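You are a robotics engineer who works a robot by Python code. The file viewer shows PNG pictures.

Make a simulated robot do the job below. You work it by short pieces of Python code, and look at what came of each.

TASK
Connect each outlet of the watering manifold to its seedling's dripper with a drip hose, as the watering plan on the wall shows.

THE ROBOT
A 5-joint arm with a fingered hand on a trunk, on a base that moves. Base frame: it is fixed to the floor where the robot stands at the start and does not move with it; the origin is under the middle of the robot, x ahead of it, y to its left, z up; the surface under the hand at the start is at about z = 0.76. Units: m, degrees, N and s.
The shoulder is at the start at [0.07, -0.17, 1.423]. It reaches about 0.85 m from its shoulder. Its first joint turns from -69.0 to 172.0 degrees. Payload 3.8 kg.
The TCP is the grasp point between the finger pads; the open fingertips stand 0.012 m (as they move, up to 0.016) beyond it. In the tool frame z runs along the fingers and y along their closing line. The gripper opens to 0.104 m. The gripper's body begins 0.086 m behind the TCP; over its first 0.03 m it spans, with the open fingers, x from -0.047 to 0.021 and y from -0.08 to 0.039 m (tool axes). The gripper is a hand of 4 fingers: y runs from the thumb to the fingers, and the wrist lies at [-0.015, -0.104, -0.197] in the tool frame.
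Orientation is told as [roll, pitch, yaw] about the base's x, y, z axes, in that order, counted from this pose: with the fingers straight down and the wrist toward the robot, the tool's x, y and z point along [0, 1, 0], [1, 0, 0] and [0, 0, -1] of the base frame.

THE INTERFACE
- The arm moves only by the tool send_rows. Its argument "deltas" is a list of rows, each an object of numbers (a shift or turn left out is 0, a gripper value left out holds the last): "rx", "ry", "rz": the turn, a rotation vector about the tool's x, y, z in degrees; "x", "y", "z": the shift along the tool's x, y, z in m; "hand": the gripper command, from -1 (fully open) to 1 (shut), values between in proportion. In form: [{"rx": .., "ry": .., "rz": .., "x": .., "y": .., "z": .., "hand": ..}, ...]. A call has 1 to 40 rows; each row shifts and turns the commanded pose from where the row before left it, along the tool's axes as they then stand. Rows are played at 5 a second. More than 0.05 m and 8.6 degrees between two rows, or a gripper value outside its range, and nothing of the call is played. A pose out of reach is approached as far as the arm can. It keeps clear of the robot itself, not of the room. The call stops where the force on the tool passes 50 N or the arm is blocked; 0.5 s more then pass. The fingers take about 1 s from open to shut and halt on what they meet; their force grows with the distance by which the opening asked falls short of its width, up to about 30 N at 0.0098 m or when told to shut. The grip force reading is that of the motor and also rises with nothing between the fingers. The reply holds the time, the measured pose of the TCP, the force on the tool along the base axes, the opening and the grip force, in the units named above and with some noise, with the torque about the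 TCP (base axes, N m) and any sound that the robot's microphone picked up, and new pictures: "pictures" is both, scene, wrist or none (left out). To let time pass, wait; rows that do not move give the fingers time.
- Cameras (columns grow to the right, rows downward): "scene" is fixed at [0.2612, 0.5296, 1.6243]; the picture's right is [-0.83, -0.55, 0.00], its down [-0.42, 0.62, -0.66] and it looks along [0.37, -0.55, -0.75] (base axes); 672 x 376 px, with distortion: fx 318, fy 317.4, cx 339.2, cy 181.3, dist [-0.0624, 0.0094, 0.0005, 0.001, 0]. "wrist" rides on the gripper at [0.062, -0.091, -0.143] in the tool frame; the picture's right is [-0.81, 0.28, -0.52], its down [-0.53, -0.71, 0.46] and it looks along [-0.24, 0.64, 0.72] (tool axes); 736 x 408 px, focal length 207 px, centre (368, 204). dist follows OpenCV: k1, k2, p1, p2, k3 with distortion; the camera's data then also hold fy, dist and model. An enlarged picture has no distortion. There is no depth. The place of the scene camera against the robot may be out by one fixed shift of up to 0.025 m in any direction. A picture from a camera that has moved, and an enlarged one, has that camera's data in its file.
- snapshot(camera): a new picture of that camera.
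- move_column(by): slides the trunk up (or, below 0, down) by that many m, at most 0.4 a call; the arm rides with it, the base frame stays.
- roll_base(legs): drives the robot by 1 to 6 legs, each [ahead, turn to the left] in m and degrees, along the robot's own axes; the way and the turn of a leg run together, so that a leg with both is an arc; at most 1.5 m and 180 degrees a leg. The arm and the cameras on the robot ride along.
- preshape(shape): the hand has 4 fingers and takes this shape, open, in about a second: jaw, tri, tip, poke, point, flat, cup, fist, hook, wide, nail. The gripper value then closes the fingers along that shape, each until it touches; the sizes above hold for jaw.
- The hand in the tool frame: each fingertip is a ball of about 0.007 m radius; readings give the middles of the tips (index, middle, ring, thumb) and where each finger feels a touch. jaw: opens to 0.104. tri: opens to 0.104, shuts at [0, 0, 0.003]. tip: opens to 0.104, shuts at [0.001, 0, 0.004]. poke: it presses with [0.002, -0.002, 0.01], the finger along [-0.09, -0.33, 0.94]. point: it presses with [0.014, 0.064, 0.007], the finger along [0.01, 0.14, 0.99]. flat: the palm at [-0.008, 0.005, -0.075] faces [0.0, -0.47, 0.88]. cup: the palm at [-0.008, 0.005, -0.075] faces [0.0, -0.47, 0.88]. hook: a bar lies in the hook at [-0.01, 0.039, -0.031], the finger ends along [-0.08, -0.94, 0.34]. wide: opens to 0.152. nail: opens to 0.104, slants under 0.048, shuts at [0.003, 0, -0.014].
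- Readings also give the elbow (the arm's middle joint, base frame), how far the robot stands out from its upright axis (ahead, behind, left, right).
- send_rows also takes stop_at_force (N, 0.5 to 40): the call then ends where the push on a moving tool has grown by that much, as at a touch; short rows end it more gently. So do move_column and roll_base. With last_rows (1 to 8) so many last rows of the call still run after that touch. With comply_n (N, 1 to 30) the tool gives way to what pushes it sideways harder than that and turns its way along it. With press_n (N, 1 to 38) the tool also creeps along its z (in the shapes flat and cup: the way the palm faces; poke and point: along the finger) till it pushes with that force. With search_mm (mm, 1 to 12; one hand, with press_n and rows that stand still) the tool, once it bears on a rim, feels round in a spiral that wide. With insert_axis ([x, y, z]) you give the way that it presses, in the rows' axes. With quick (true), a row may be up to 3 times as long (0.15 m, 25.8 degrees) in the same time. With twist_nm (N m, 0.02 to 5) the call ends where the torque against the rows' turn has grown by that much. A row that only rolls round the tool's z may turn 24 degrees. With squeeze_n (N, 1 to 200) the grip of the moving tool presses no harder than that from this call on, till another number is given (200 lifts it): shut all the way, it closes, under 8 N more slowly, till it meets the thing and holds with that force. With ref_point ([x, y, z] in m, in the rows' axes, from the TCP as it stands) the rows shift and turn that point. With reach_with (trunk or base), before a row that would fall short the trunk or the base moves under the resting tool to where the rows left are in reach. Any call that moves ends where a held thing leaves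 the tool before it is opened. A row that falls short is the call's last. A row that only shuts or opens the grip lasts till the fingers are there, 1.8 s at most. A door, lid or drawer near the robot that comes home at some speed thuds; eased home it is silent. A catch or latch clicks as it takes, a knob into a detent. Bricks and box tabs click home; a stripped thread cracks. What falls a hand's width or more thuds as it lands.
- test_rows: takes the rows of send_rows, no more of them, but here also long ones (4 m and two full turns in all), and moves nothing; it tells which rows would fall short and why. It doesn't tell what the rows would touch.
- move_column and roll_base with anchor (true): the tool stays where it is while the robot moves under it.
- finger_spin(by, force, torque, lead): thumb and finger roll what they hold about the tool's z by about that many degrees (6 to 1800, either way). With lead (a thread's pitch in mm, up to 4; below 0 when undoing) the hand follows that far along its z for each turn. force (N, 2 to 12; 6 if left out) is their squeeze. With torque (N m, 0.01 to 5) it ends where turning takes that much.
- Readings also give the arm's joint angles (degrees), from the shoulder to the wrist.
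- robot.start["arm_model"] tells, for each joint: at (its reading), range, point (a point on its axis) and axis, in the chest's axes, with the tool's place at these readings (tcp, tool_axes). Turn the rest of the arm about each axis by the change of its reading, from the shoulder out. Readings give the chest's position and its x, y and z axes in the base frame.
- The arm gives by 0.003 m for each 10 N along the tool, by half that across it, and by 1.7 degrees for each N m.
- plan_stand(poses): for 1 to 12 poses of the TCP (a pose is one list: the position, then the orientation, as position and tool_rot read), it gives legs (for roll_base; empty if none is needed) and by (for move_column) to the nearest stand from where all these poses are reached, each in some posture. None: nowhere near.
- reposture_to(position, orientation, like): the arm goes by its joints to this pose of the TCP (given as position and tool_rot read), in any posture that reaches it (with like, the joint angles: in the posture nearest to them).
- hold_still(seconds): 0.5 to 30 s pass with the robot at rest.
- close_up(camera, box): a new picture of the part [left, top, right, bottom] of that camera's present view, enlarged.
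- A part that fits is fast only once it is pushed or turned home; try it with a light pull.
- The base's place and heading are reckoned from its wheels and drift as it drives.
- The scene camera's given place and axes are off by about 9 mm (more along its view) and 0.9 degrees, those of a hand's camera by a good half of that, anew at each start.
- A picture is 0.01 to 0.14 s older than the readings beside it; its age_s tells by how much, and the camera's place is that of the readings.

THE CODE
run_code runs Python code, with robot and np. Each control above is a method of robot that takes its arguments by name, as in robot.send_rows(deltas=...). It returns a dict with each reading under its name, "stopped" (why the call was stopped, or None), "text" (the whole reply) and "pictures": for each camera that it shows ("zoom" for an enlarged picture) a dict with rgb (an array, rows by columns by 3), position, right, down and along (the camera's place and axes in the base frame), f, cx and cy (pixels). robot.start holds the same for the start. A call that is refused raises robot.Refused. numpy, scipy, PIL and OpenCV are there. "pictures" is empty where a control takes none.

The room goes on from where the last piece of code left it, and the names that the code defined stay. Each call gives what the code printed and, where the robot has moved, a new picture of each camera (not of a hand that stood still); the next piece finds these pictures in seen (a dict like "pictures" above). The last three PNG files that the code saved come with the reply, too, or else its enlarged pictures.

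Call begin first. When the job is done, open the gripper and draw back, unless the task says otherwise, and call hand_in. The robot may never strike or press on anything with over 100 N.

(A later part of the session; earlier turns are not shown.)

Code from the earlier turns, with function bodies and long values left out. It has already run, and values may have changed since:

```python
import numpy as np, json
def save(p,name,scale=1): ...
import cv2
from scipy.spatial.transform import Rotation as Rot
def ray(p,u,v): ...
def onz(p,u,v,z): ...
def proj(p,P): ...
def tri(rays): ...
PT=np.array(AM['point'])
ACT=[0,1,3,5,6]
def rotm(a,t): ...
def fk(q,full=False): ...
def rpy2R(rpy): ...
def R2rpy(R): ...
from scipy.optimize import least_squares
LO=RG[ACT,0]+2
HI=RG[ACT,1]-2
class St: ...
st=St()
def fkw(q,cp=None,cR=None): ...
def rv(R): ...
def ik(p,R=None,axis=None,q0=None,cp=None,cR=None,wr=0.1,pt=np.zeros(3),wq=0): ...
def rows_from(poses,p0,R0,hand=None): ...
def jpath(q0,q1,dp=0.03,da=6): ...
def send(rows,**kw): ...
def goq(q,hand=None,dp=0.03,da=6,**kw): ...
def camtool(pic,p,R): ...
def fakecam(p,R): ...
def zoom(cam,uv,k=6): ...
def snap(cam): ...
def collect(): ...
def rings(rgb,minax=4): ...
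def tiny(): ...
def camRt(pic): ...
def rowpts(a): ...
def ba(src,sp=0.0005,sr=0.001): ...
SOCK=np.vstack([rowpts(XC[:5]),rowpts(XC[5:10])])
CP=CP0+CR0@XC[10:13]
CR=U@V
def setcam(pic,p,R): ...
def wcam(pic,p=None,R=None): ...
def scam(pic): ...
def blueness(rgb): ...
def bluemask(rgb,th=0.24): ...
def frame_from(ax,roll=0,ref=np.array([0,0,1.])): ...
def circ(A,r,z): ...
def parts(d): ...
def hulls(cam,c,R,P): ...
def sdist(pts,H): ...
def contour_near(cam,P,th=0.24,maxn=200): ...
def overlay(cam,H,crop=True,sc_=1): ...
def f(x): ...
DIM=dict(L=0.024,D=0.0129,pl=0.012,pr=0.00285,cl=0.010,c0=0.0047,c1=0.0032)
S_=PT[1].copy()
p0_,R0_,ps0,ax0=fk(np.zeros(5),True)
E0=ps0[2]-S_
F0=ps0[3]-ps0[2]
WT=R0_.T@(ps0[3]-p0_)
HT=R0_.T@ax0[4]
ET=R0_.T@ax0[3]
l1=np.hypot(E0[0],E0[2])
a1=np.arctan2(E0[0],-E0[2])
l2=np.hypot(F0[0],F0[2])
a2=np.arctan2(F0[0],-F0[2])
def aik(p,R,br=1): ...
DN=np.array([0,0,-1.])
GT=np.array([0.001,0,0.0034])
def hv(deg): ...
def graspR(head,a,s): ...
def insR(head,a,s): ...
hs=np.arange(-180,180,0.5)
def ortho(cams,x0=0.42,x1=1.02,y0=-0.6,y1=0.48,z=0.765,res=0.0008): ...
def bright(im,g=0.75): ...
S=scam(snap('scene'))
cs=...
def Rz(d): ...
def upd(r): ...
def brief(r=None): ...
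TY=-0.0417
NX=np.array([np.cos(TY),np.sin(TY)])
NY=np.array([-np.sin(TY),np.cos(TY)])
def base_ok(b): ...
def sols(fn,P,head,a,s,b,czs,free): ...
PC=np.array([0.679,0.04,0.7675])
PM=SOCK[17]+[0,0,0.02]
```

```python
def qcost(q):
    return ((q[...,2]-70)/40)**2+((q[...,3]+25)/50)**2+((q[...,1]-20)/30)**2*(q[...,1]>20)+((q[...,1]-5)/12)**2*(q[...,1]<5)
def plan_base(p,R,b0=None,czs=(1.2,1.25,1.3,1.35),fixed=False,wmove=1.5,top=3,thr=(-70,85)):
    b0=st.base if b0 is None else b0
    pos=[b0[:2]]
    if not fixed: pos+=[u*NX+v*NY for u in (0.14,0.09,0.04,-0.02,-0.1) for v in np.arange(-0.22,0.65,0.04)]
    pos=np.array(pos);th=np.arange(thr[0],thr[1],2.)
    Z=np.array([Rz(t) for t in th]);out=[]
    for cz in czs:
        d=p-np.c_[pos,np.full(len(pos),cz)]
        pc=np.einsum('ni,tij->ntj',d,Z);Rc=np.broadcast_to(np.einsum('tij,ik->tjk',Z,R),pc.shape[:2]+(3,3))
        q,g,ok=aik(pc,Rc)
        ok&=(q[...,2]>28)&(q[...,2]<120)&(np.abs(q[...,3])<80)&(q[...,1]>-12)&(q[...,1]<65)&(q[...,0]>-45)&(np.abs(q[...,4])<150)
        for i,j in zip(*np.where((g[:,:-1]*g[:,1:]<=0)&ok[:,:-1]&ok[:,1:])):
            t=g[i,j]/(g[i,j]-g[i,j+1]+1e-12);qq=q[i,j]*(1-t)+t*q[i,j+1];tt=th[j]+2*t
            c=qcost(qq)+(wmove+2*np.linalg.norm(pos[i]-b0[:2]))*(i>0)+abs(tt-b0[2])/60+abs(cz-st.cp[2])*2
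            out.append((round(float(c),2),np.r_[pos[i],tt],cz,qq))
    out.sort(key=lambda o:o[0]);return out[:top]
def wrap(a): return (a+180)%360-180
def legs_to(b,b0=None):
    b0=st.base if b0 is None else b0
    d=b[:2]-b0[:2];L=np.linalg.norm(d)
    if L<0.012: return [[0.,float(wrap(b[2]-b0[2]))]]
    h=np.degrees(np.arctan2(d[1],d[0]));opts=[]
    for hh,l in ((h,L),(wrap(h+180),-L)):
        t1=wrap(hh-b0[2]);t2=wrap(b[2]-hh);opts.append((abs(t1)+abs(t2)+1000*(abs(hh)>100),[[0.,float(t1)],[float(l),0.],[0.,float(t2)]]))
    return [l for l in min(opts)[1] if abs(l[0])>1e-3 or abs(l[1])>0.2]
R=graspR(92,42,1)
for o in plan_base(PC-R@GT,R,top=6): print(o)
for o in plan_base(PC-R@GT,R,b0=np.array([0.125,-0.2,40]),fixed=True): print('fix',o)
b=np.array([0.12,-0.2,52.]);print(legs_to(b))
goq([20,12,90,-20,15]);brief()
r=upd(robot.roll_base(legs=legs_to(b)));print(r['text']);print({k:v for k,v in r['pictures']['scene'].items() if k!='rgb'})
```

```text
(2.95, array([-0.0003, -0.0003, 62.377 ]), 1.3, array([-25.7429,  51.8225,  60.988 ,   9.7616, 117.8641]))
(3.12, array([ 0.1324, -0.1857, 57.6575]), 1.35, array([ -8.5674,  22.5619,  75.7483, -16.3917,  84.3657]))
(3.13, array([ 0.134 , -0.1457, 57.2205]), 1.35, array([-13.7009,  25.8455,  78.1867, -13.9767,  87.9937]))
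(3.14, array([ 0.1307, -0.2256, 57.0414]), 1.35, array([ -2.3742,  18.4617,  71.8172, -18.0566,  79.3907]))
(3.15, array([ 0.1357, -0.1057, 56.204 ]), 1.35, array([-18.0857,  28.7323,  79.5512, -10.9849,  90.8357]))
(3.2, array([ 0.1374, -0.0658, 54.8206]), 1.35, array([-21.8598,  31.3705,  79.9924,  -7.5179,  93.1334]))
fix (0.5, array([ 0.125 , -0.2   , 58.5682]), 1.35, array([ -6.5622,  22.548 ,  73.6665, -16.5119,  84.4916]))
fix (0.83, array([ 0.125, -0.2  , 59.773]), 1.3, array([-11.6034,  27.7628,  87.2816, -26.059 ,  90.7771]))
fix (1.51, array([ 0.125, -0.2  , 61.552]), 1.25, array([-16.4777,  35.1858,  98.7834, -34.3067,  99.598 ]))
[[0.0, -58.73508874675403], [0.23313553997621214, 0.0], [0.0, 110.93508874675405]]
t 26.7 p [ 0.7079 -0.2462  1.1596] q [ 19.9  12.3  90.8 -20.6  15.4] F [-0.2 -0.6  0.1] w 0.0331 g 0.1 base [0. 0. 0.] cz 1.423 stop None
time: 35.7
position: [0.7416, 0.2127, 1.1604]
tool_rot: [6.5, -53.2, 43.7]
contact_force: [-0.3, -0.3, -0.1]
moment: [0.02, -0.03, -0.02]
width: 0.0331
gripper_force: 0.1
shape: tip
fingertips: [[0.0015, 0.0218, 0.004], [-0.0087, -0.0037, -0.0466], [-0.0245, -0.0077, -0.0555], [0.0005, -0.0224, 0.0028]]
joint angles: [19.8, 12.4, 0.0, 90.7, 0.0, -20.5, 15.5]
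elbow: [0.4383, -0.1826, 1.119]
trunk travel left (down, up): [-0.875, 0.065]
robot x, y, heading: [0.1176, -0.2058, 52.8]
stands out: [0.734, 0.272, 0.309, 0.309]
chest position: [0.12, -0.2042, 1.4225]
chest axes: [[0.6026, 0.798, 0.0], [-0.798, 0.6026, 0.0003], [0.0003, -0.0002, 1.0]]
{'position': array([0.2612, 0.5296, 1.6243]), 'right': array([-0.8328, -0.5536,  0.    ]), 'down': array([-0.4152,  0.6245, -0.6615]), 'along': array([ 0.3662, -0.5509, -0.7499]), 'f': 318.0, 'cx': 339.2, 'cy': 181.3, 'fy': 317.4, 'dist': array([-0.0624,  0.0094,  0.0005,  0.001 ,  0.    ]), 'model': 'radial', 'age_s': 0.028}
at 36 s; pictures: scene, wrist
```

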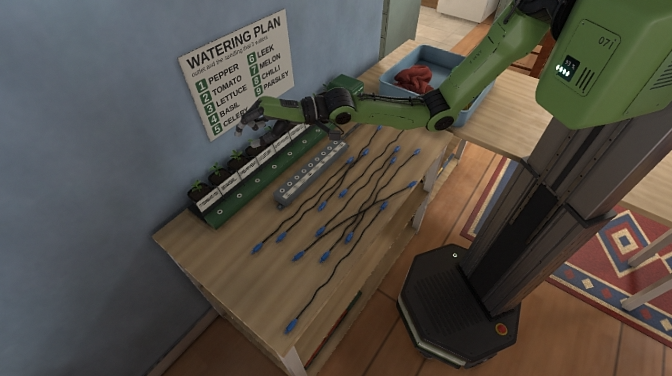

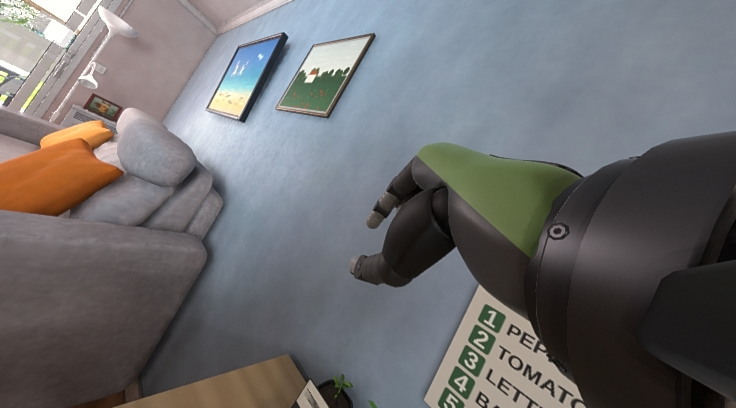

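```python
def column(cz,**kw):
    d=cz-st.cp[2]
    if abs(d)<0.0003: return st.r
    r=upd(robot.move_column(by=float(d),**kw))
    if r['stopped'] and not kw: print('COLUMN STOP',r['stopped'])
    return r
def drive(b,**kw):
    r=upd(robot.roll_base(legs=legs_to(np.array(b,float)),**kw))
    if r['stopped']: print('BASE STOP',r['stopped'])
    return r
CT=np.array([0.001,0.027,0.0012]);CT/=np.linalg.norm(CT)
def solve_grasp(P,head,a,s,cz0,wz=0.02,q0=None):
    pv=hv(head);R=graspR(head,a,s)
    if q0 is None: q0=aik(st.cR.T@(P-R@GT-np.r_[st.cp[:2],cz0]),st.cR.T@R)[0]
    def f(x):
        p,R=fkw(x[:5],np.r_[st.cp[:2],x[5]]);c=R@CT
        aa=np.arctan2(R[:,2]@pv,-R[2,2])
        return np.r_[(p+R@GT-P)*10,c[2]*0.2,(c@pv)*0.1,(aa-np.radians(a))*0.05,(x[5]-cz0)*wz]
    s_=least_squares(f,np.r_[np.clip(q0,LO+.1,HI-.1),cz0],bounds=(np.r_[LO,1.12],np.r_[HI,1.45]),x_scale=[30]*5+[0.1],xtol=1e-10,ftol=1e-12)
    e=s_.fun;return s_.x[:5],s_.x[5],dict(pos=np.linalg.norm(e[:3])/10,tilt=np.degrees(e[3]/.2),skew=np.degrees(e[4]/.1),a=a+np.degrees(e[5]/.05))
def fmt(d): return {k:round(float(v),4) for k,v in d.items()}
R=graspR(92,42,1);o=plan_base(PC-R@GT,R,fixed=True,czs=(1.32,))[0];print(o)
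drive(o[1]);brief()
q,cz,e=solve_grasp(PC,92,42,1,1.32);print(q,cz,fmt(e))
ps=jpath(st.q,q);print('min z',min(p[2] for p,R in ps))
column(cz+0.13);r=goq(q);print(r['text']);brief()
```

```text
(0.44, array([ 0.12  , -0.2042, 59.9441]), 1.32, array([ -9.2092,  26.1019,  81.2002, -22.1827,  88.8967]))
t 37.1 p [0.6854 0.2858 1.1592] q [ 19.8  12.4  90.7 -20.5  15.5] F [-0.3  0.1  0.6] w 0.0331 g 0.1 base [ 0.118 -0.204 60.02 ] cz 1.423 stop None
[-13.855   34.7992 103.4455 -41.9659  99.1551] 1.2214033519165737 {'pos': 0.0, 'tilt': -0.0811, 'skew': 0.2324, 'a': 41.7431}
min z 0.9710653736833902
time: 42.0
position: [0.6793, 0.0371, 0.8975]
tool_rot: [42.0, -0.4, -0.9]
contact_force: [0.1, -0.4, 0.2]
moment: [-0.01, 0.0, 0.02]
width: 0.0331
gripper_force: 0.0
shape: tip
fingertips: [[0.0015, 0.0218, 0.004], [-0.0087, -0.0037, -0.0466], [-0.0245, -0.0077, -0.0555], [0.0005, -0.0224, 0.0028]]
joint angles: [-14.2, 34.9, 0.0, 103.3, 0.0, -41.4, 99.4]
elbow: [0.4495, -0.3598, 1.0731]
joints allow a turn about the tool's z of: [0.0, 0.0]
trunk travel left (down, up): [-0.803, 0.137]
robot x, y, heading: [0.1161, -0.2026, 60.0]
stands out: [0.512, 0.272, 0.309, 0.44]
chest position: [0.1192, -0.2041, 1.3508]
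chest axes: [[0.4997, 0.8662, 0.0001], [-0.8662, 0.4997, 0.0003], [0.0002, -0.0003, 1.0]]
t 42.0 p [0.6793 0.0371 0.8975] q [-14.2  34.9 103.3 -41.4  99.4] F [ 0.1 -0.4  0.2] w 0.0331 g 0.0 base [ 0.119 -0.204 60.02 ] cz 1.351 stop None
at 42 s; pictures: scene, wrist
```

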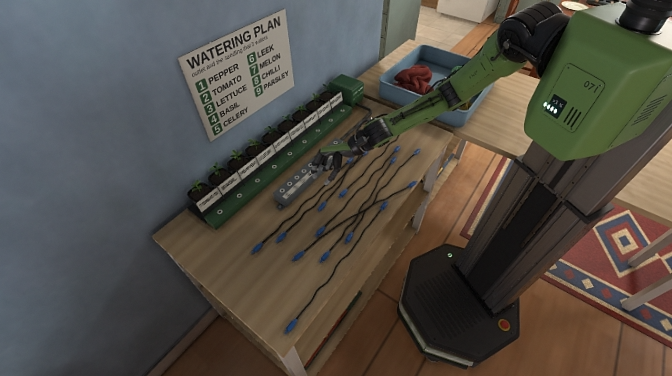

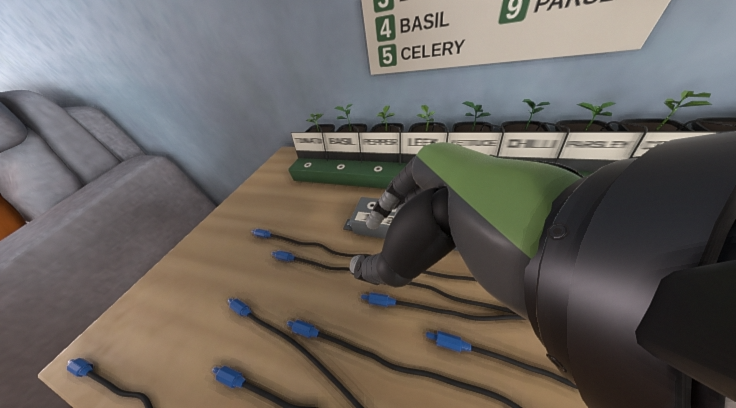

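```python
HANDPOLY=np.array([(345,255),(362,215),(385,175),(420,140),(520,155),(600,160),(736,125),(736,408),(560,408),(530,325),(455,250),(420,290),(370,292),(345,280)],np.float32)
def behind_hand(uv): return np.array([cv2.pointPolygonTest(HANDPOLY,(float(u),float(v)),False)>0 for u,v in np.atleast_2d(uv)])
st.used=set()
def refresh():
    upd(robot.hold_still(seconds=0.5))
def basecam():
    p=st.p+st.R@CP;R=st.R@CR
    return dict(position=p,right=R[:,0],down=R[:,1],along=R[:,2],f=207.,cx=368.,cy=204.)
def ring_obs(zs,tol=0.012):
    obs=[]
    for z in zs:
        uv=proj(z,SOCK);dep=(SOCK-z['position'])@z['along']
        for x,y,a,b,e in rings(z['rgb']):
            d=np.hypot(uv[:,0]-x,uv[:,1]-y)*dep/z['f'];d[dep<0.02]=9;i=d.argmin()
            dia=a*dep[i]/z['f']
            if d[i]<tol and 0.012<dia<0.032 and i not in st.used: obs.append((i,(x-z['cx'])/z['f'],(y-z['cy'])/z['f']))
    return obs
def ring_zooms(k=3,nmax=2,first=None):
    w=basecam();uv=proj(w,SOCK);dep=(SOCK-w['position'])@w['along']
    ok=(uv[:,0]>8)&(uv[:,0]<728)&(uv[:,1]>8)&(uv[:,1]<400)&(dep>0.03)&~behind_hand(uv)
    todo=set(np.where(ok)[0])-st.used;zs=[]
    hw,hh=736/k/2-12,408/k/2-10
    while todo and len(zs)<nmax:
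        best=None
        for i in todo:
            for ox in (-hw,-hw/2,0,hw/2,hw):
                for oy in (-hh,0,hh):
                    c=uv[i]+[ox*.98,oy*.98];inn={j for j in todo if abs(uv[j,0]-c[0])<=hw and abs(uv[j,1]-c[1])<=hh}
                    sc_=sum(1/dep[j] for j in inn)
                    if best is None or sc_>best[0]: best=(sc_,c,inn)
        zs.append(wcam(zoom('wrist',best[1],k)));todo-=best[2]
    return zs
def fit_pose(obs,sxy=0.01,syaw=0.01,sz=0.0007,stl=0.0015):
    p0=st.p+st.R@CP;R0=st.R@CR;c0=st.p
    def T(x):
        D=Rot.from_rotvec(x[3:]).as_matrix();return c0+D@(p0-c0)+x[:3],D@R0
    def f(x):
        p,R=T(x);e=[]
        for i,u,v in obs:
            c=R.T@(SOCK[i]-p);e+=[(c[0]/c[2]-u)/0.0008,(c[1]/c[2]-v)/0.0008]
        return np.r_[e,x/[sxy,sxy,sz,stl,stl,syaw]]
    s=least_squares(f,np.zeros(6),loss='soft_l1',x_scale=1e-3)
    return s.x,np.sqrt(np.mean(s.fun[:-6]**2))
def localize(zs=None,verbose=True,**kw):
    zs=ring_zooms() if zs is None else zs
    obs=ring_obs(zs)
    if len(set(o[0] for o in obs))<2: print('localize: too few rings',len(obs));return None
    x,res=fit_pose(obs,**kw)
    Z=Rz(np.degrees(x[5]));t=Z@(np.r_[st.Twb[:2],0]-st.p)+st.p+x[:3]
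    st.Twb=np.array([t[0],t[1],st.Twb[2]+np.degrees(x[5])]);upd(st.r)
    if verbose: print('loc rings',sorted(set(int(o[0]) for o in obs)),'d(mm)',(x[:3]*1e3).round(1),'deg',np.degrees(x[3:]).round(2),'res %.2f'%res,'Twb',st.Twb)
    return x
PARTS=parts(DIM);ZT=0.7603;ZP=ZT+DIM['D']/2
def fit_table_plug(cams,P,head,free_z=False):
    cons=[contour_near(c,P) for c in cams]
    def un(x): return np.array([x[0],x[1],ZP+x[3]]),frame_from(np.array([np.cos(x[2]),np.sin(x[2]),x[4]]),x[5])
    def f(x):
        c,R=un(x)
        return np.r_[np.concatenate([sdist(k,hulls(cm,c,R,PARTS))+0.5 for cm,k in zip(cams,cons)]),x[3]/(0.003 if free_z else 0.00002),x[4]/(0.1 if free_z else 0.002),x[5]/0.05]
    P1=onz(cams[0],*cons[0].mean(0),ZP)
    s=least_squares(f,[P1[0],P1[1],np.radians(head),0,0,0],x_scale=[1e-3,1e-3,.05,1e-3,.05,.05],loss='soft_l1')
    c,R=un(s.x);return c,np.degrees(s.x[2]),R,np.median(np.abs(s.fun))
refresh();localize()
z=wcam(zoom('wrist',proj(basecam(),PC),6));c,h,R,res=fit_table_plug([z],PC,92);print(c,h,res)
z2_=scam(zoom('scene',proj(S,PC),6));print(fit_table_plug([z2_],PC,92));print(fit_table_plug([z,z2_],PC,92,True))
save(np.vstack([overlay(cm,hulls(cm,c,R,PARTS))[:,:672] for cm in (z,z2_)]),'a.png')
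```

```text
loc rings [9, 10, 11] d(mm) [ 1.  -0.7 -0. ] deg [ 0.    0.   -0.13] res 0.05 Twb [ 0.0009  0.0009 -0.1334]
[0.6775 0.0434 0.7668] 92.48395290648854 0.7738918459540969
(array([0.6777, 0.0428, 0.7667]), np.float64(92.69102447422037), array([[ 0.2692,  0.9619, -0.0469],
       [ 0.0121,  0.0454,  0.9989],
       [ 0.963 , -0.2695,  0.0005]]), np.float64(0.3040484948716937))
(array([0.6774, 0.0433, 0.767 ]), np.float64(92.6229964637399), array([[-0.2092,  0.9768, -0.0458],
       [-0.0164,  0.0433,  0.9989],
       [ 0.9777,  0.2098,  0.0069]]), np.float64(0.4091257898118954))
at 42 s; pictures: scene, wrist, a.png
```

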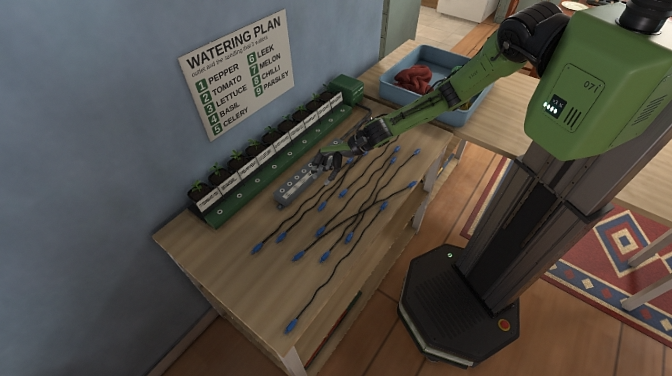

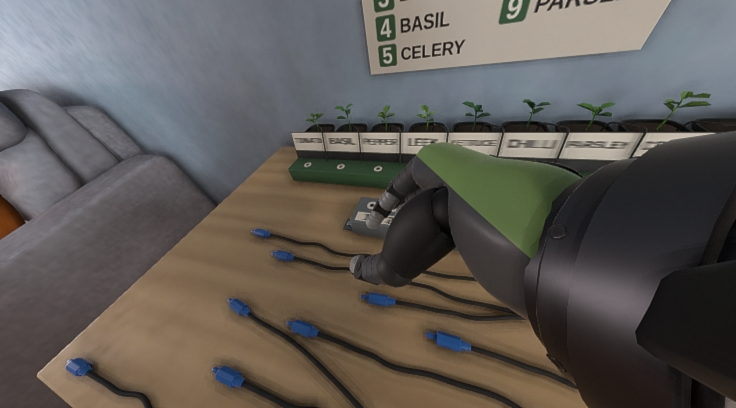

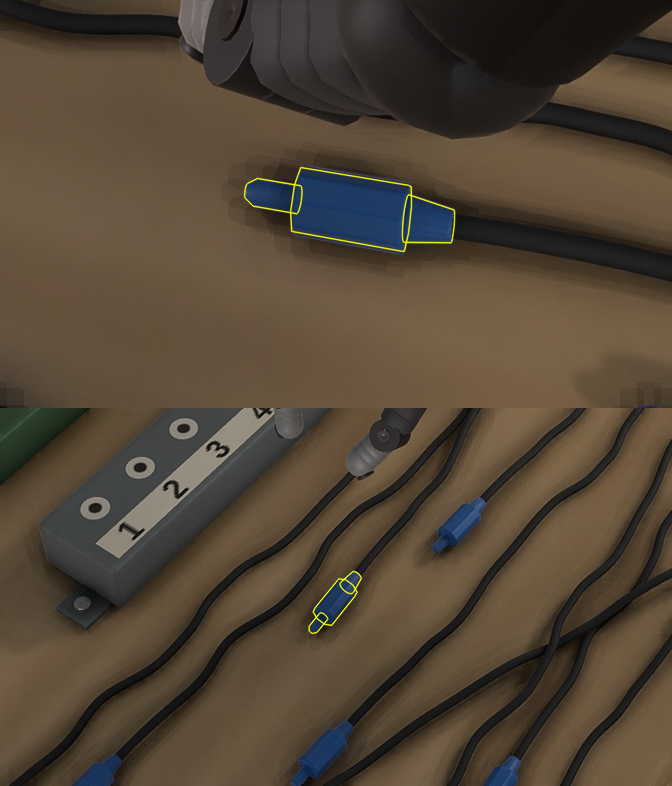

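```python
PG=np.array([c[0],c[1],ZT+0.0075])-0.002*hv(h);HG=h
def hand_for(w): return float(np.clip(0.4+(0.0331-w)/0.0504,-1,1))
q,cz,e=solve_grasp(PG,HG,42,1,st.cp[2]-0.13,wz=0.3);print(q,cz,fmt(e))
goq(q,hand=hand_for(0.024));send([{}]*3);column(cz+0.025);refresh();print(st.r['text']);print(st.p+st.R@GT-PG)
z=wcam(zoom('wrist',proj(basecam(),PG),4));z2_=scam(zoom('scene',proj(S,PG+[0,-0.02,0.03]),6))
print(fit_table_plug([z],PG,92))
save(bright(np.vstack([cm['rgb'][:,:672] for cm in (z,z2_)])),'a.png',1.3)
```

```text
[-14.0631  34.6073 103.9337 -41.8965  98.8277] 1.2206706455152325 {'pos': 0.0, 'tilt': -0.0242, 'skew': 0.0703, 'a': 41.9247}
time: 46.1
position: [0.6771, 0.0391, 0.7959]
tool_rot: [42.0, -0.4, -0.9]
contact_force: [0.1, -0.3, 0.9]
mean force: [-0.04, 0.01, 0.22]
moment: [-0.01, 0.01, 0.0]
width: 0.0185
gripper_force: 0.1
shape: tip
fingertips: [[0.0003, 0.0168, 0.0038], [-0.0087, -0.0037, -0.0466], [-0.0245, -0.0077, -0.0555], [0.0006, -0.0191, 0.0036]]
joint angles: [-13.9, 34.6, 0.0, 104.2, 0.0, -42.6, 98.9]
elbow: [0.4501, -0.355, 0.9669]
trunk travel left (down, up): [-0.698, 0.242]
robot x, y, heading: [0.1161, -0.2026, 60.0]
stands out: [0.512, 0.272, 0.309, 0.436]
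chest position: [0.1194, -0.2033, 1.2463]
chest axes: [[0.4997, 0.8662, 0.0], [-0.8662, 0.4997, 0.0001], [0.0001, -0.0001, 1.0]]
[0.0006 0.0001 0.0262]
(array([0.6782, 0.048 , 0.7668]), np.float64(118.17178060028606), array([[ 0.    ,  0.8815, -0.4721],
       [ 0.    ,  0.4721,  0.8815],
       [ 1.    , -0.    , -0.    ]]), np.float64(0.7123490253258637))
at 46 s; pictures: scene, wrist, a.png
```

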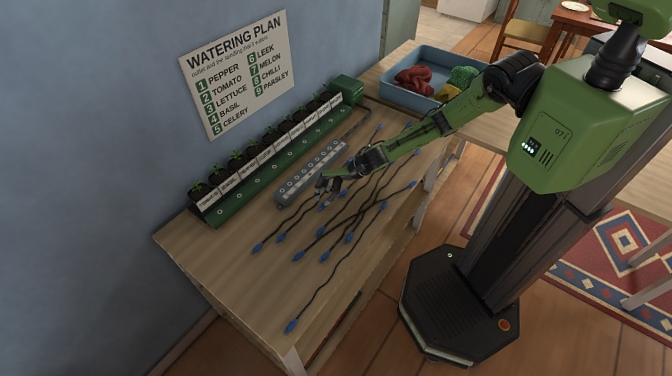

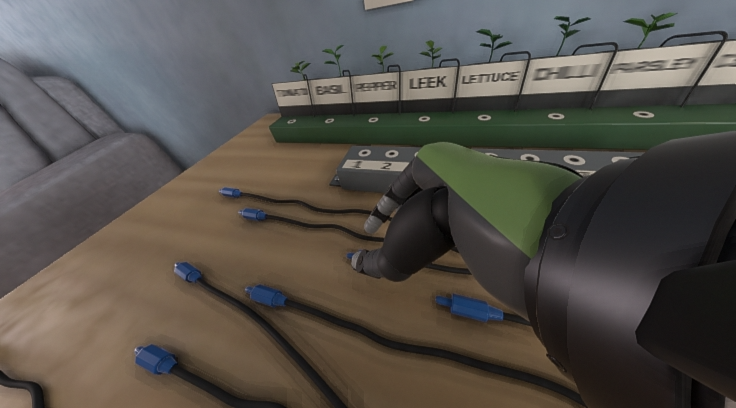

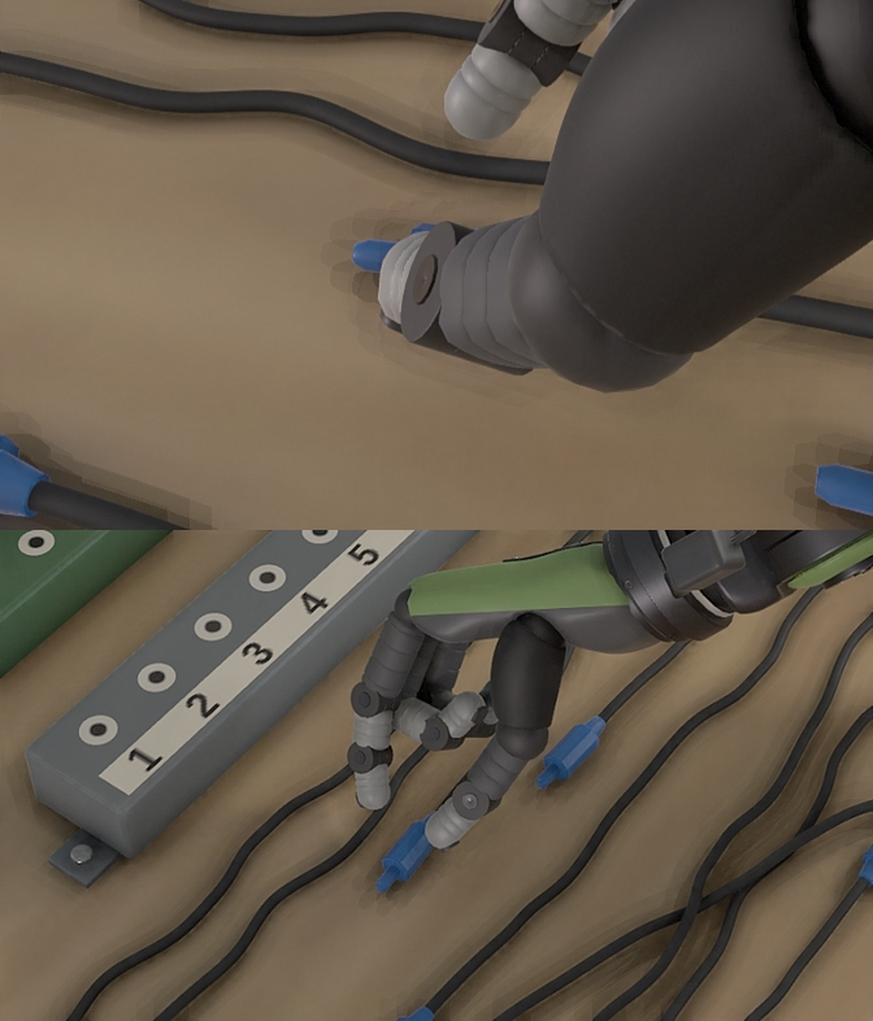

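```python
goq(solve_grasp(PG-[0.0,0,0]+[0.0006,0,0],HG,42,1,st.cp[2]-0.026,wz=1)[0])
r=column(st.cp[2]-0.031,stop_at_force=1.5);print(r['text']);print(st.p+st.R@GT-PG)
refresh();print(st.r['text'])
z=wcam(zoom('wrist',proj(basecam(),PG),4));z2_=scam(zoom('scene',proj(S,PG+[0,-0.02,0.03]),6))
save(bright(np.vstack([cm['rgb'][:,:672] for cm in (z,z2_)])),'a.png',1.3)
```

```text
time: 48.7
position: [0.6756, 0.04, 0.773]
tool_rot: [41.9, -0.4, -0.5]
contact_force: [0.1, 0.5, 0.2]
moment: [0.0, 0.02, 0.01]
width: 0.0185
gripper_force: 0.2
shape: tip
fingertips: [[0.0014, 0.0174, 0.0041], [-0.0087, -0.0037, -0.0466], [-0.0245, -0.0077, -0.0555], [0.0006, -0.0191, 0.0036]]
touch: [-, -, -, [-0.0067, -0.0207, 0.0122]]
joint angles: [-14.1, 34.5, 0.0, 103.8, 0.0, -41.7, 98.6]
elbow: [0.4456, -0.3568, 0.9455]
trunk travel left (down, up): [-0.677, 0.263]
robot x, y, heading: [0.1161, -0.2026, 60.0]
stands out: [0.511, 0.272, 0.309, 0.436]
chest position: [0.1194, -0.2031, 1.2256]
chest axes: [[0.4998, 0.8662, -0.0002], [-0.8662, 0.4998, 0.0002], [0.0003, 0.0001, 1.0]]
stopped: the force on the tool changed by as much as was asked; the commanded pose is now the measured one
[-0.001   0.001   0.0033]
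time: 49.2
position: [0.6756, 0.04, 0.7733]
tool_rot: [41.9, -0.5, -0.5]
contact_force: [0.1, 0.1, -0.3]
mean force: [-0.13, 0.27, 0.04]
moment: [-0.04, 0.01, -0.04]
width: 0.0185
gripper_force: 0.1
shape: tip
fingertips: [[0.0014, 0.0174, 0.0041], [-0.0087, -0.0037, -0.0466], [-0.0245, -0.0077, -0.0555], [0.0006, -0.0191, 0.0036]]
joint angles: [-14.1, 34.5, 0.0, 103.9, 0.0, -41.8, 98.7]
elbow: [0.4456, -0.3568, 0.9455]
trunk travel left (down, up): [-0.677, 0.263]
robot x, y, heading: [0.1161, -0.2026, 60.0]
stands out: [0.511, 0.272, 0.309, 0.436]
chest position: [0.1193, -0.2033, 1.2255]
chest axes: [[0.4997, 0.8662, 0.0], [-0.8662, 0.4997, 0.0002], [0.0002, -0.0001, 1.0]]
at 49 s; pictures: scene, wrist, a.png
```

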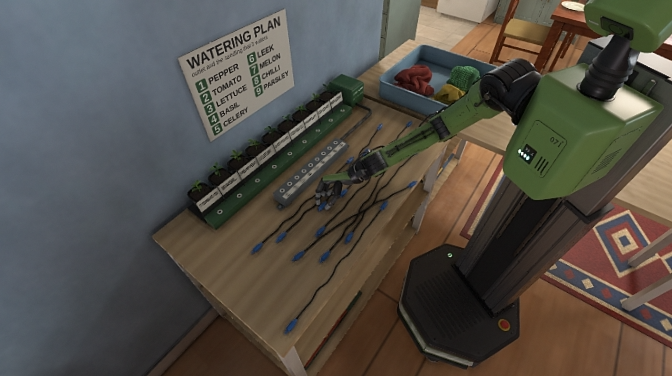

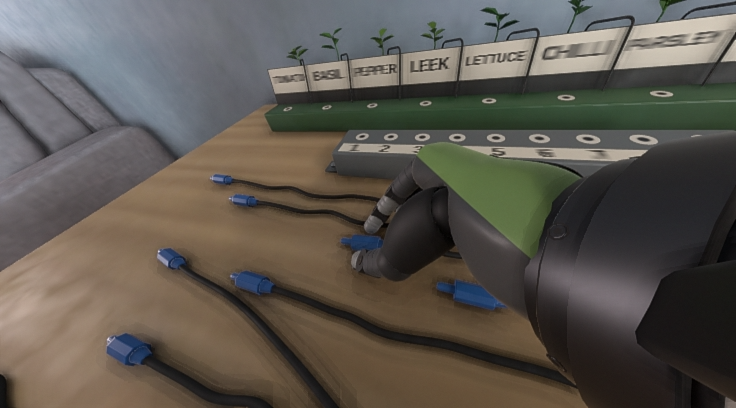

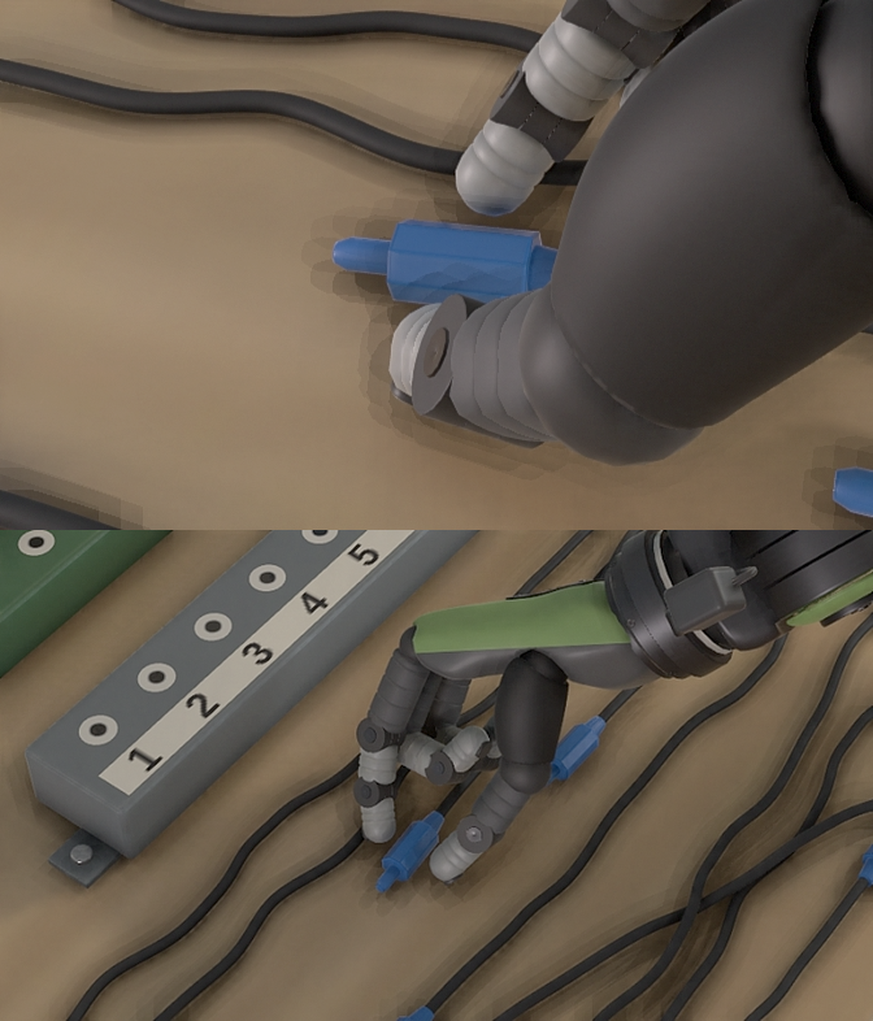

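```python
r=send([{'hand':1.0},{},{}],squeeze_n=12);print(r['text'])
z=wcam(zoom('wrist',proj(basecam(),PG),6));z2_=scam(zoom('scene',proj(S,PG+[0,-0.0,0.01]),6))
save(bright(np.vstack([z['rgb'][:,:672],cv2.resize(z2_['rgb'][110:270,196:476],(672,384),interpolation=cv2.INTER_CUBIC)])),'a.png',1.3)
```

```text
time: 50.9
position: [0.676, 0.0389, 0.7746]
tool_rot: [42.0, -0.5, -0.4]
contact_force: [-0.6, 0.2, 3.1]
mean force: [0.1, -0.09, 1.15]
moment: [0.01, 0.0, -0.04]
width: 0.0061
gripper_force: 11.8
shape: tip
fingertips: [[0.0022, 0.0079, 0.0044], [-0.0093, -0.0028, -0.0561], [-0.0249, -0.0055, -0.0639], [0.0007, -0.0097, 0.002]]
touch: [[0.0011, 0.0039, 0.0044], -, -, [0.0, -0.0072, 0.004]]
joint angles: [-14.1, 34.6, 0.0, 104.0, 0.0, -41.8, 98.8]
elbow: [0.4456, -0.3568, 0.9455]
joints allow a turn about the tool's z of: [0.0, -10.0]
trunk travel left (down, up): [-0.677, 0.263]
robot x, y, heading: [0.1161, -0.2026, 60.0]
stands out: [0.507, 0.272, 0.309, 0.436]
chest position: [0.1189, -0.2035, 1.2255]
chest axes: [[0.4997, 0.8662, 0.0003], [-0.8662, 0.4997, 0.0], [-0.0002, -0.0002, 1.0]]
at 51 s; pictures: scene, wrist, a.png
```

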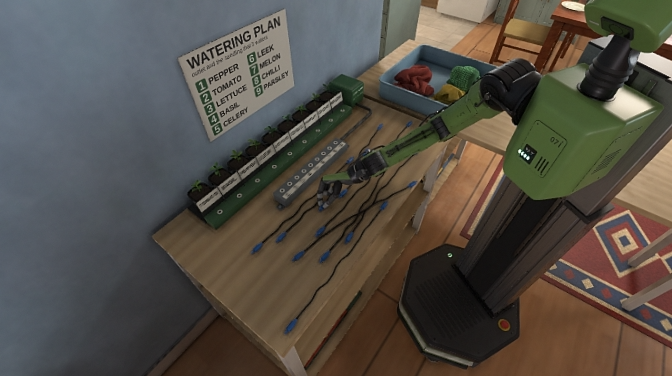

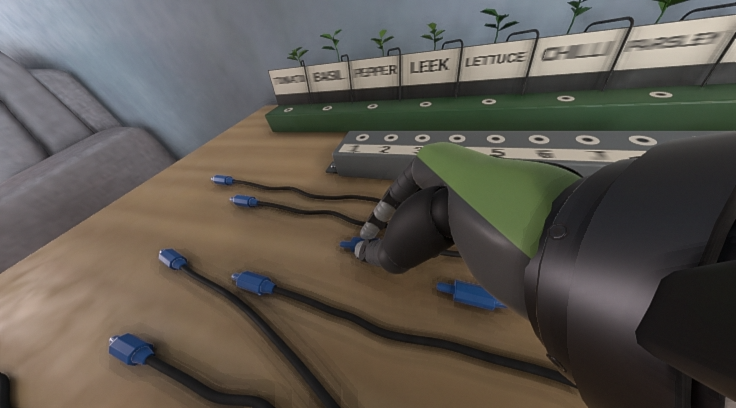

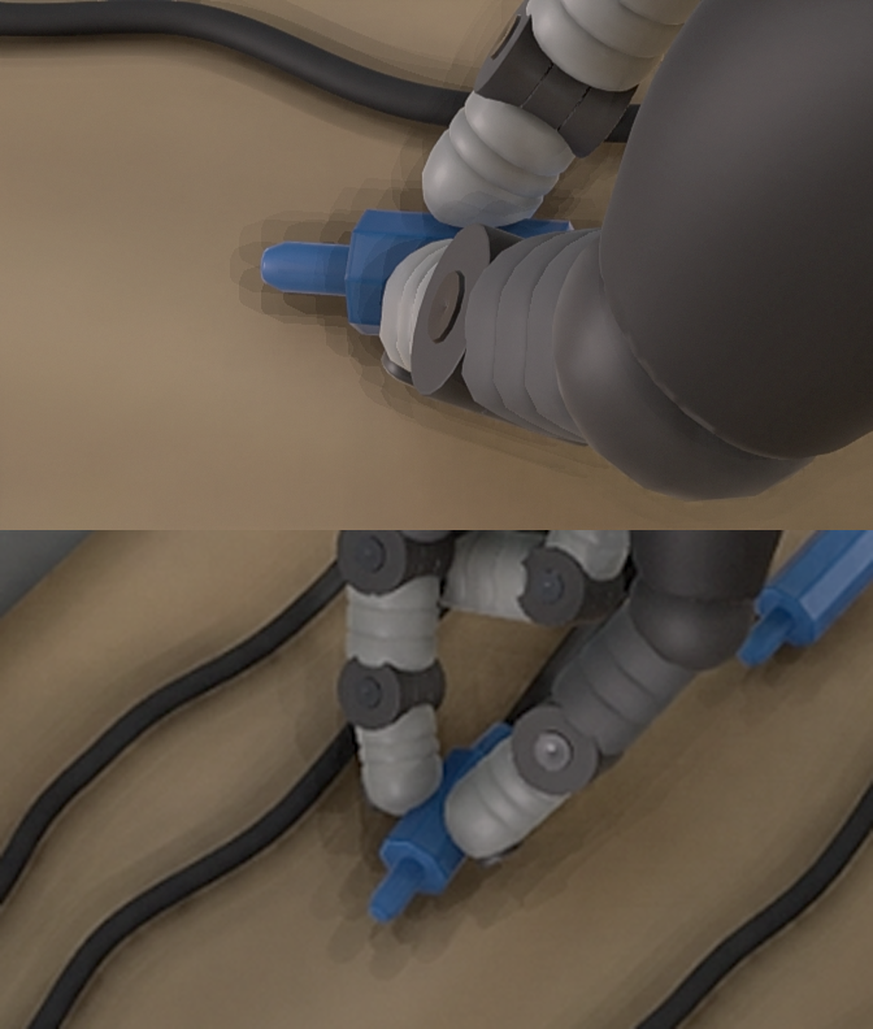

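```python
send([{'hand':hand_for(0.028)},{},{}]);column(st.cp[2]+0.06)
def handpic(P=None,k=2.4):
    P=st.p if P is None else P
    z=wcam(zoom('wrist',proj(basecam(),P),6));s_=scam(zoom('scene',proj(S,P),6))
    u=proj(s_,P).astype(int);w,h=int(336/k),int(192/k);u=np.clip(u,[w,h],[672-w,378-h])
    return bright(np.hstack([z['rgb'][:384,32:704],cv2.resize(s_['rgb'][u[1]-h:u[1]+h,u[0]-w:u[0]+w],(672,384),interpolation=cv2.INTER_CUBIC)]))
a=handpic()
r=upd(robot.preshape(shape='nail'));print(r['text'])
for hd in (0.2,0.5,0.7,0.85):
    r=send([{'hand':hd},{},{}]);print(hd,r['width'],r['fingertips'])
    if hd==0.7: b=handpic()
save(np.vstack([a,b]),'a.png')
```

```text
time: 54.9
position: [0.6776, 0.0383, 0.832]
tool_rot: [42.0, -0.5, -0.4]
contact_force: [-0.5, -0.1, -0.2]
moment: [0.01, 0.01, 0.0]
width: 0.092
gripper_force: 0.0
shape: nail
fingertips: [[0.0002, 0.0579, 0.0017], [-0.0091, -0.0049, -0.0476], [-0.0249, -0.0065, -0.0559], [-0.0003, -0.0589, 0.0021]]
joint angles: [-14.1, 34.5, 0.0, 103.7, 0.0, -41.6, 98.6]
elbow: [0.4513, -0.3559, 1.0065]
trunk travel left (down, up): [-0.737, 0.203]
robot x, y, heading: [0.1161, -0.2026, 60.0]
stands out: [0.53, 0.272, 0.309, 0.436]
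chest position: [0.1189, -0.2027, 1.2852]
chest axes: [[0.4997, 0.8662, 0.0], [-0.8662, 0.4997, 0.0002], [0.0002, -0.0001, 1.0]]
0.2 0.0422 [[0.0018, 0.0282, -0.0141], [-0.0091, -0.0049, -0.0476], [-0.0249, -0.0065, -0.0559], [0.0003, -0.0292, -0.015]]
0.5 0.0253 [[0.0017, 0.0203, -0.0131], [-0.0087, -0.0044, -0.0472], [-0.0258, -0.0074, -0.0552], [0.0019, -0.0218, -0.0148]]
0.7 0.0159 [[0.0035, 0.0154, -0.0143], [-0.0093, -0.0041, -0.0465], [-0.0258, -0.0074, -0.0552], [0.0017, -0.0149, -0.0155]]
0.85 0.0078 [[0.0033, 0.0111, -0.0127], [-0.0093, -0.0041, -0.0465], [-0.0258, -0.0074, -0.0552], [0.0025, -0.0118, -0.015]]
at 61 s; pictures: scene, wrist, a.png
```

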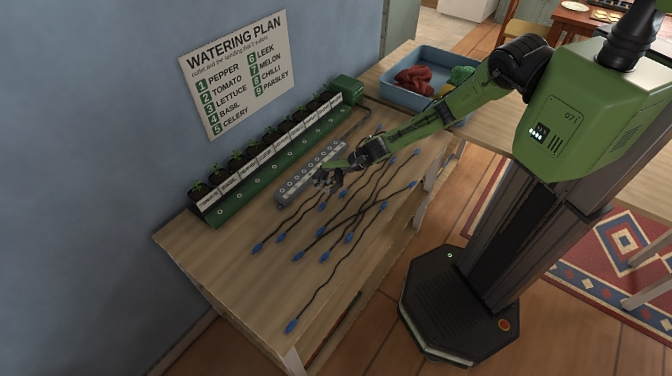

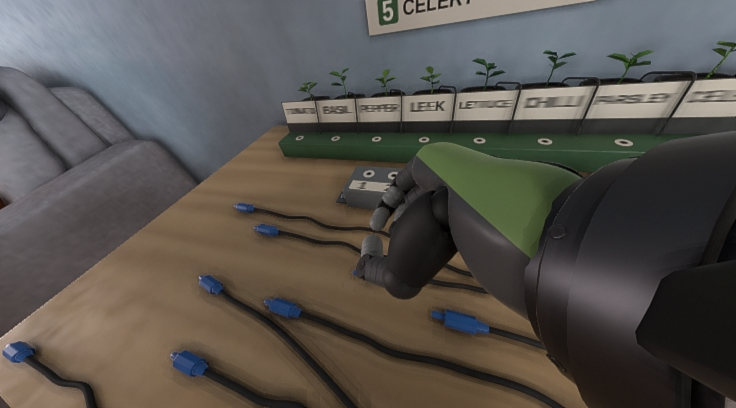

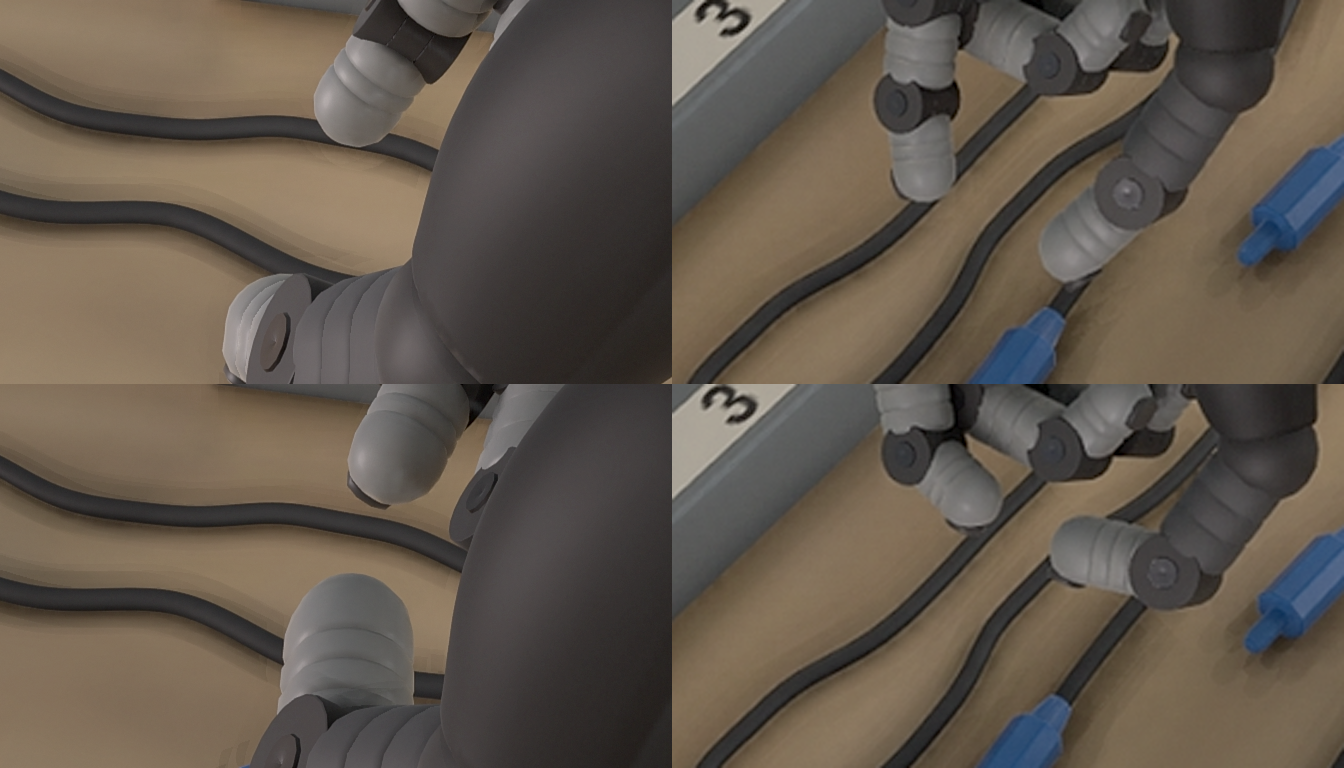

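```python
upd(robot.preshape(shape='tip'));send([{'hand':hand_for(0.025)},{},{}]);print(st.tips[[0,3]])
column(st.cp[2]+0.04);refresh()
z=wcam(zoom('wrist',proj(basecam(),PG),6));c,h,R,res=fit_table_plug([z],PG,92);print(c,h,res)
im=overlay(z,hulls(z,c,R,PARTS))
for t in st.tips[[0,3]]:
    P=st.p+st.R@t;u=proj(z,P);cv2.circle(im,tuple(u.astype(int)),int(0.007*z['f']/np.linalg.norm(P-z['position'])),(0,255,0),1)
z2_=scam(zoom('scene',proj(S,st.p),6));im2=cv2.resize(z2_['rgb'],None,fx=3,fy=3,interpolation=cv2.INTER_CUBIC)
for t in st.tips[[0,3,1,2]]:
    P=st.p+st.R@t;u=proj(z2_,P)*3;cv2.circle(im2,tuple(u.astype(int)),int(3*0.007*z2_['f']/np.linalg.norm(P-z2_['position'])),(0,255,0),1)
u=(proj(z2_,st.p)*3).astype(int)
z=wcam(zoom('wrist',proj(basecam(),st.p),6));im=z['rgb'].copy()
for t in st.tips[[0,3]]:
    P=st.p+st.R@t;uu=proj(z,P);cv2.circle(im,tuple(uu.astype(int)),int(0.007*z['f']/np.linalg.norm(P-z['position'])),(0,255,0),1)
save(bright(np.hstack([im,im2[u[1]-304:u[1]+104,u[0]-250:u[0]+350]])),'a.png')
PG=np.array([c[0],c[1],ZT+0.0075])-0.002*hv(h);HG=h
q,cz,e=solve_grasp(PG,HG,40,1,1.2207,wz=0.3);print(q,cz,fmt(e));goq(q);column(cz+0.012)
for k in range(8):
    column(st.cp[2]-(0.004 if k==0 else 0.0012));refresh();g=st.p+st.R@GT
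    print((g-[*PG[:2],ZT]).round(4),'cz %.4f'%(st.cp[2]-cz),st.F.round(1),st.tips[[0,3]].tolist(),st.r.get('touch'))
    if st.F[2]>5: break
```

```text
[[ 0.0004  0.0181  0.004 ]
 [-0.0005 -0.0208  0.0029]]
[0.6764 0.0431 0.7667] 95.14317179253649 0.44602681864407145
[-14.0847  34.4045 103.292  -40.7552  97.6231] 1.223566076592929 {'pos': 0.0, 'tilt': 0.5624, 'skew': -1.655, 'a': 41.5644}
[0.001  0.0015 0.0157] cz 0.0100 [0.  0.2 0.4] [[0.0004, 0.0181, 0.004], [0.0, -0.0191, 0.0032]] None
[0.0004 0.0002 0.0146] cz 0.0100 [ 0.1 -0.  -0.2] [[0.0004, 0.0181, 0.004], [0.0, -0.0191, 0.0032]] None
[0.0018 0.0017 0.0135] cz 0.0056 [ 0.3  0.  -0.1] [[0.0004, 0.0181, 0.004], [0.0, -0.0191, 0.0032]] None
[0.0023 0.0016 0.0117] cz 0.0056 [0.3 0.1 0. ] [[0.0004, 0.0181, 0.004], [0.0, -0.0191, 0.0032]] None
[0.0003 0.0008 0.011 ] cz 0.0056 [ 0.1 -0.1 -0.2] [[0.0004, 0.0181, 0.004], [0.0, -0.0191, 0.0032]] None
[-0.0002  0.0008  0.0104] cz 0.0034 [0.2 0.1 1.6] [[0.0004, 0.0181, 0.004], [0.0012, -0.019, 0.0034]] [None, None, None, [-0.0054, -0.0215, 0.0115]]
[0.0011 0.0008 0.0102] cz 0.0034 [ 0.3 -0.6  4.8] [[0.0004, 0.0181, 0.004], [0.0003, -0.0194, 0.0021]] [None, None, None, [-0.0051, -0.0197, 0.0112]]
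[0.     0.0009 0.0105] cz -0.0007 [ 1.6 -0.8  7.2] [[0.0004, 0.0181, 0.004], [0.0016, -0.0178, 0.0037]] [None, None, None, [-0.0046, -0.0195, 0.0109]]
at 77 s; pictures: scene, wrist, a.png
```

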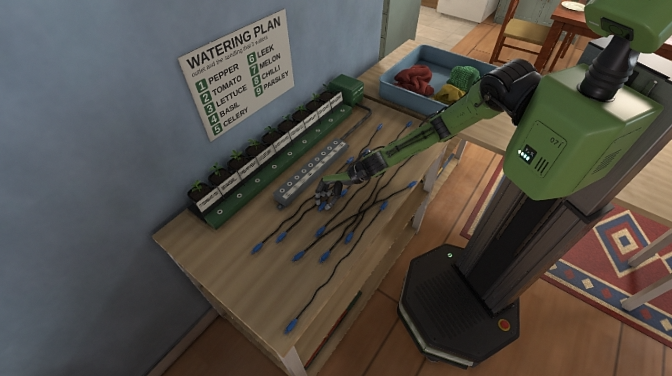

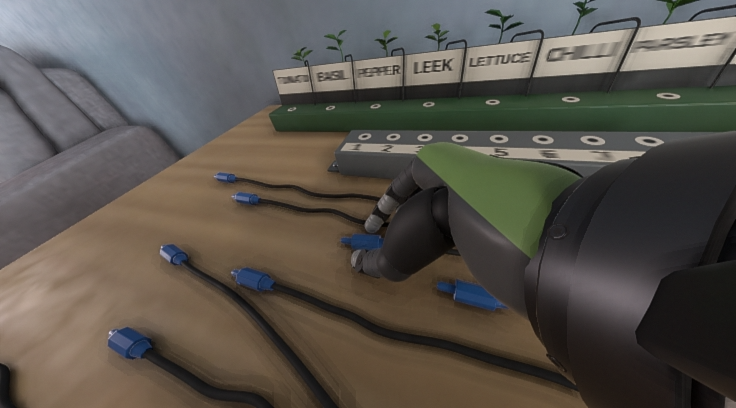

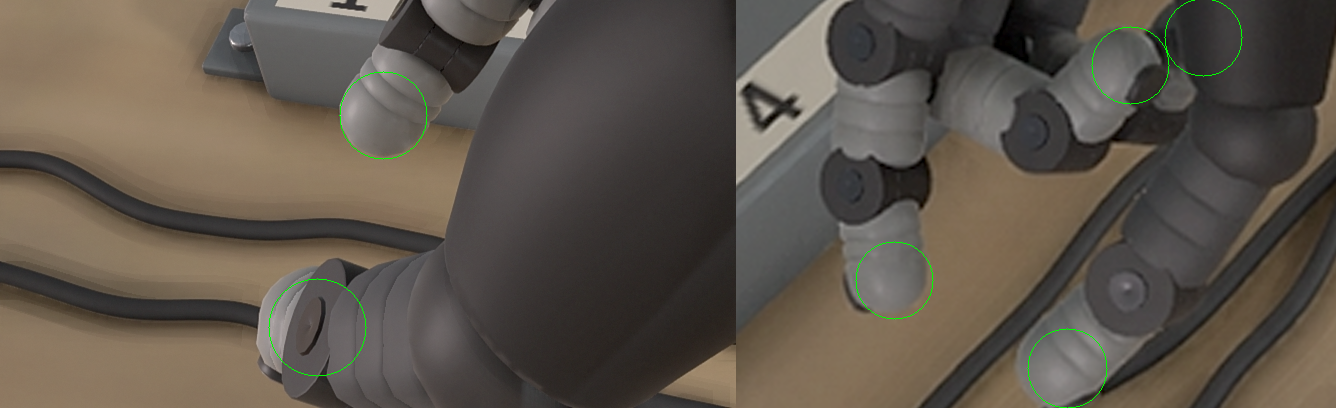

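```python
r=send([{'hand':1.0},{},{}],squeeze_n=10);print(r['width'],r['gripper_force'],st.F,st.tips[[0,3]],r.get('touch'),st.p+st.R@GT)
a=handpic(PG)
column(st.cp[2]+0.012);refresh();r=st.r;print(r['width'],r['gripper_force'],st.F,st.tips[[0,3]],r.get('touch'),st.p+st.R@GT)
b=handpic(PG+[0,0,0.01])
save(np.vstack([a,b]),'a.png')
```

```text
0.0086 9.5 [-0.9116 -0.6779  5.81  ] [[ 0.0009  0.0091  0.0039]
 [ 0.0027 -0.014   0.0031]] [[0.0, 0.0054, 0.0049], None, None, [0.0012, -0.0109, 0.0057]] [0.6767 0.041  0.7691]
0.0096 4.4 [ 0.0803  0.1198 -0.24  ] [[ 0.001   0.0099  0.0044]
 [ 0.0019 -0.0144  0.003 ]] [[-0.0002, 0.0054, 0.0034], None, None, [0.0, -0.0074, 0.0053]] [0.6766 0.0416 0.7795]
at 80 s; pictures: scene, wrist, a.png
```

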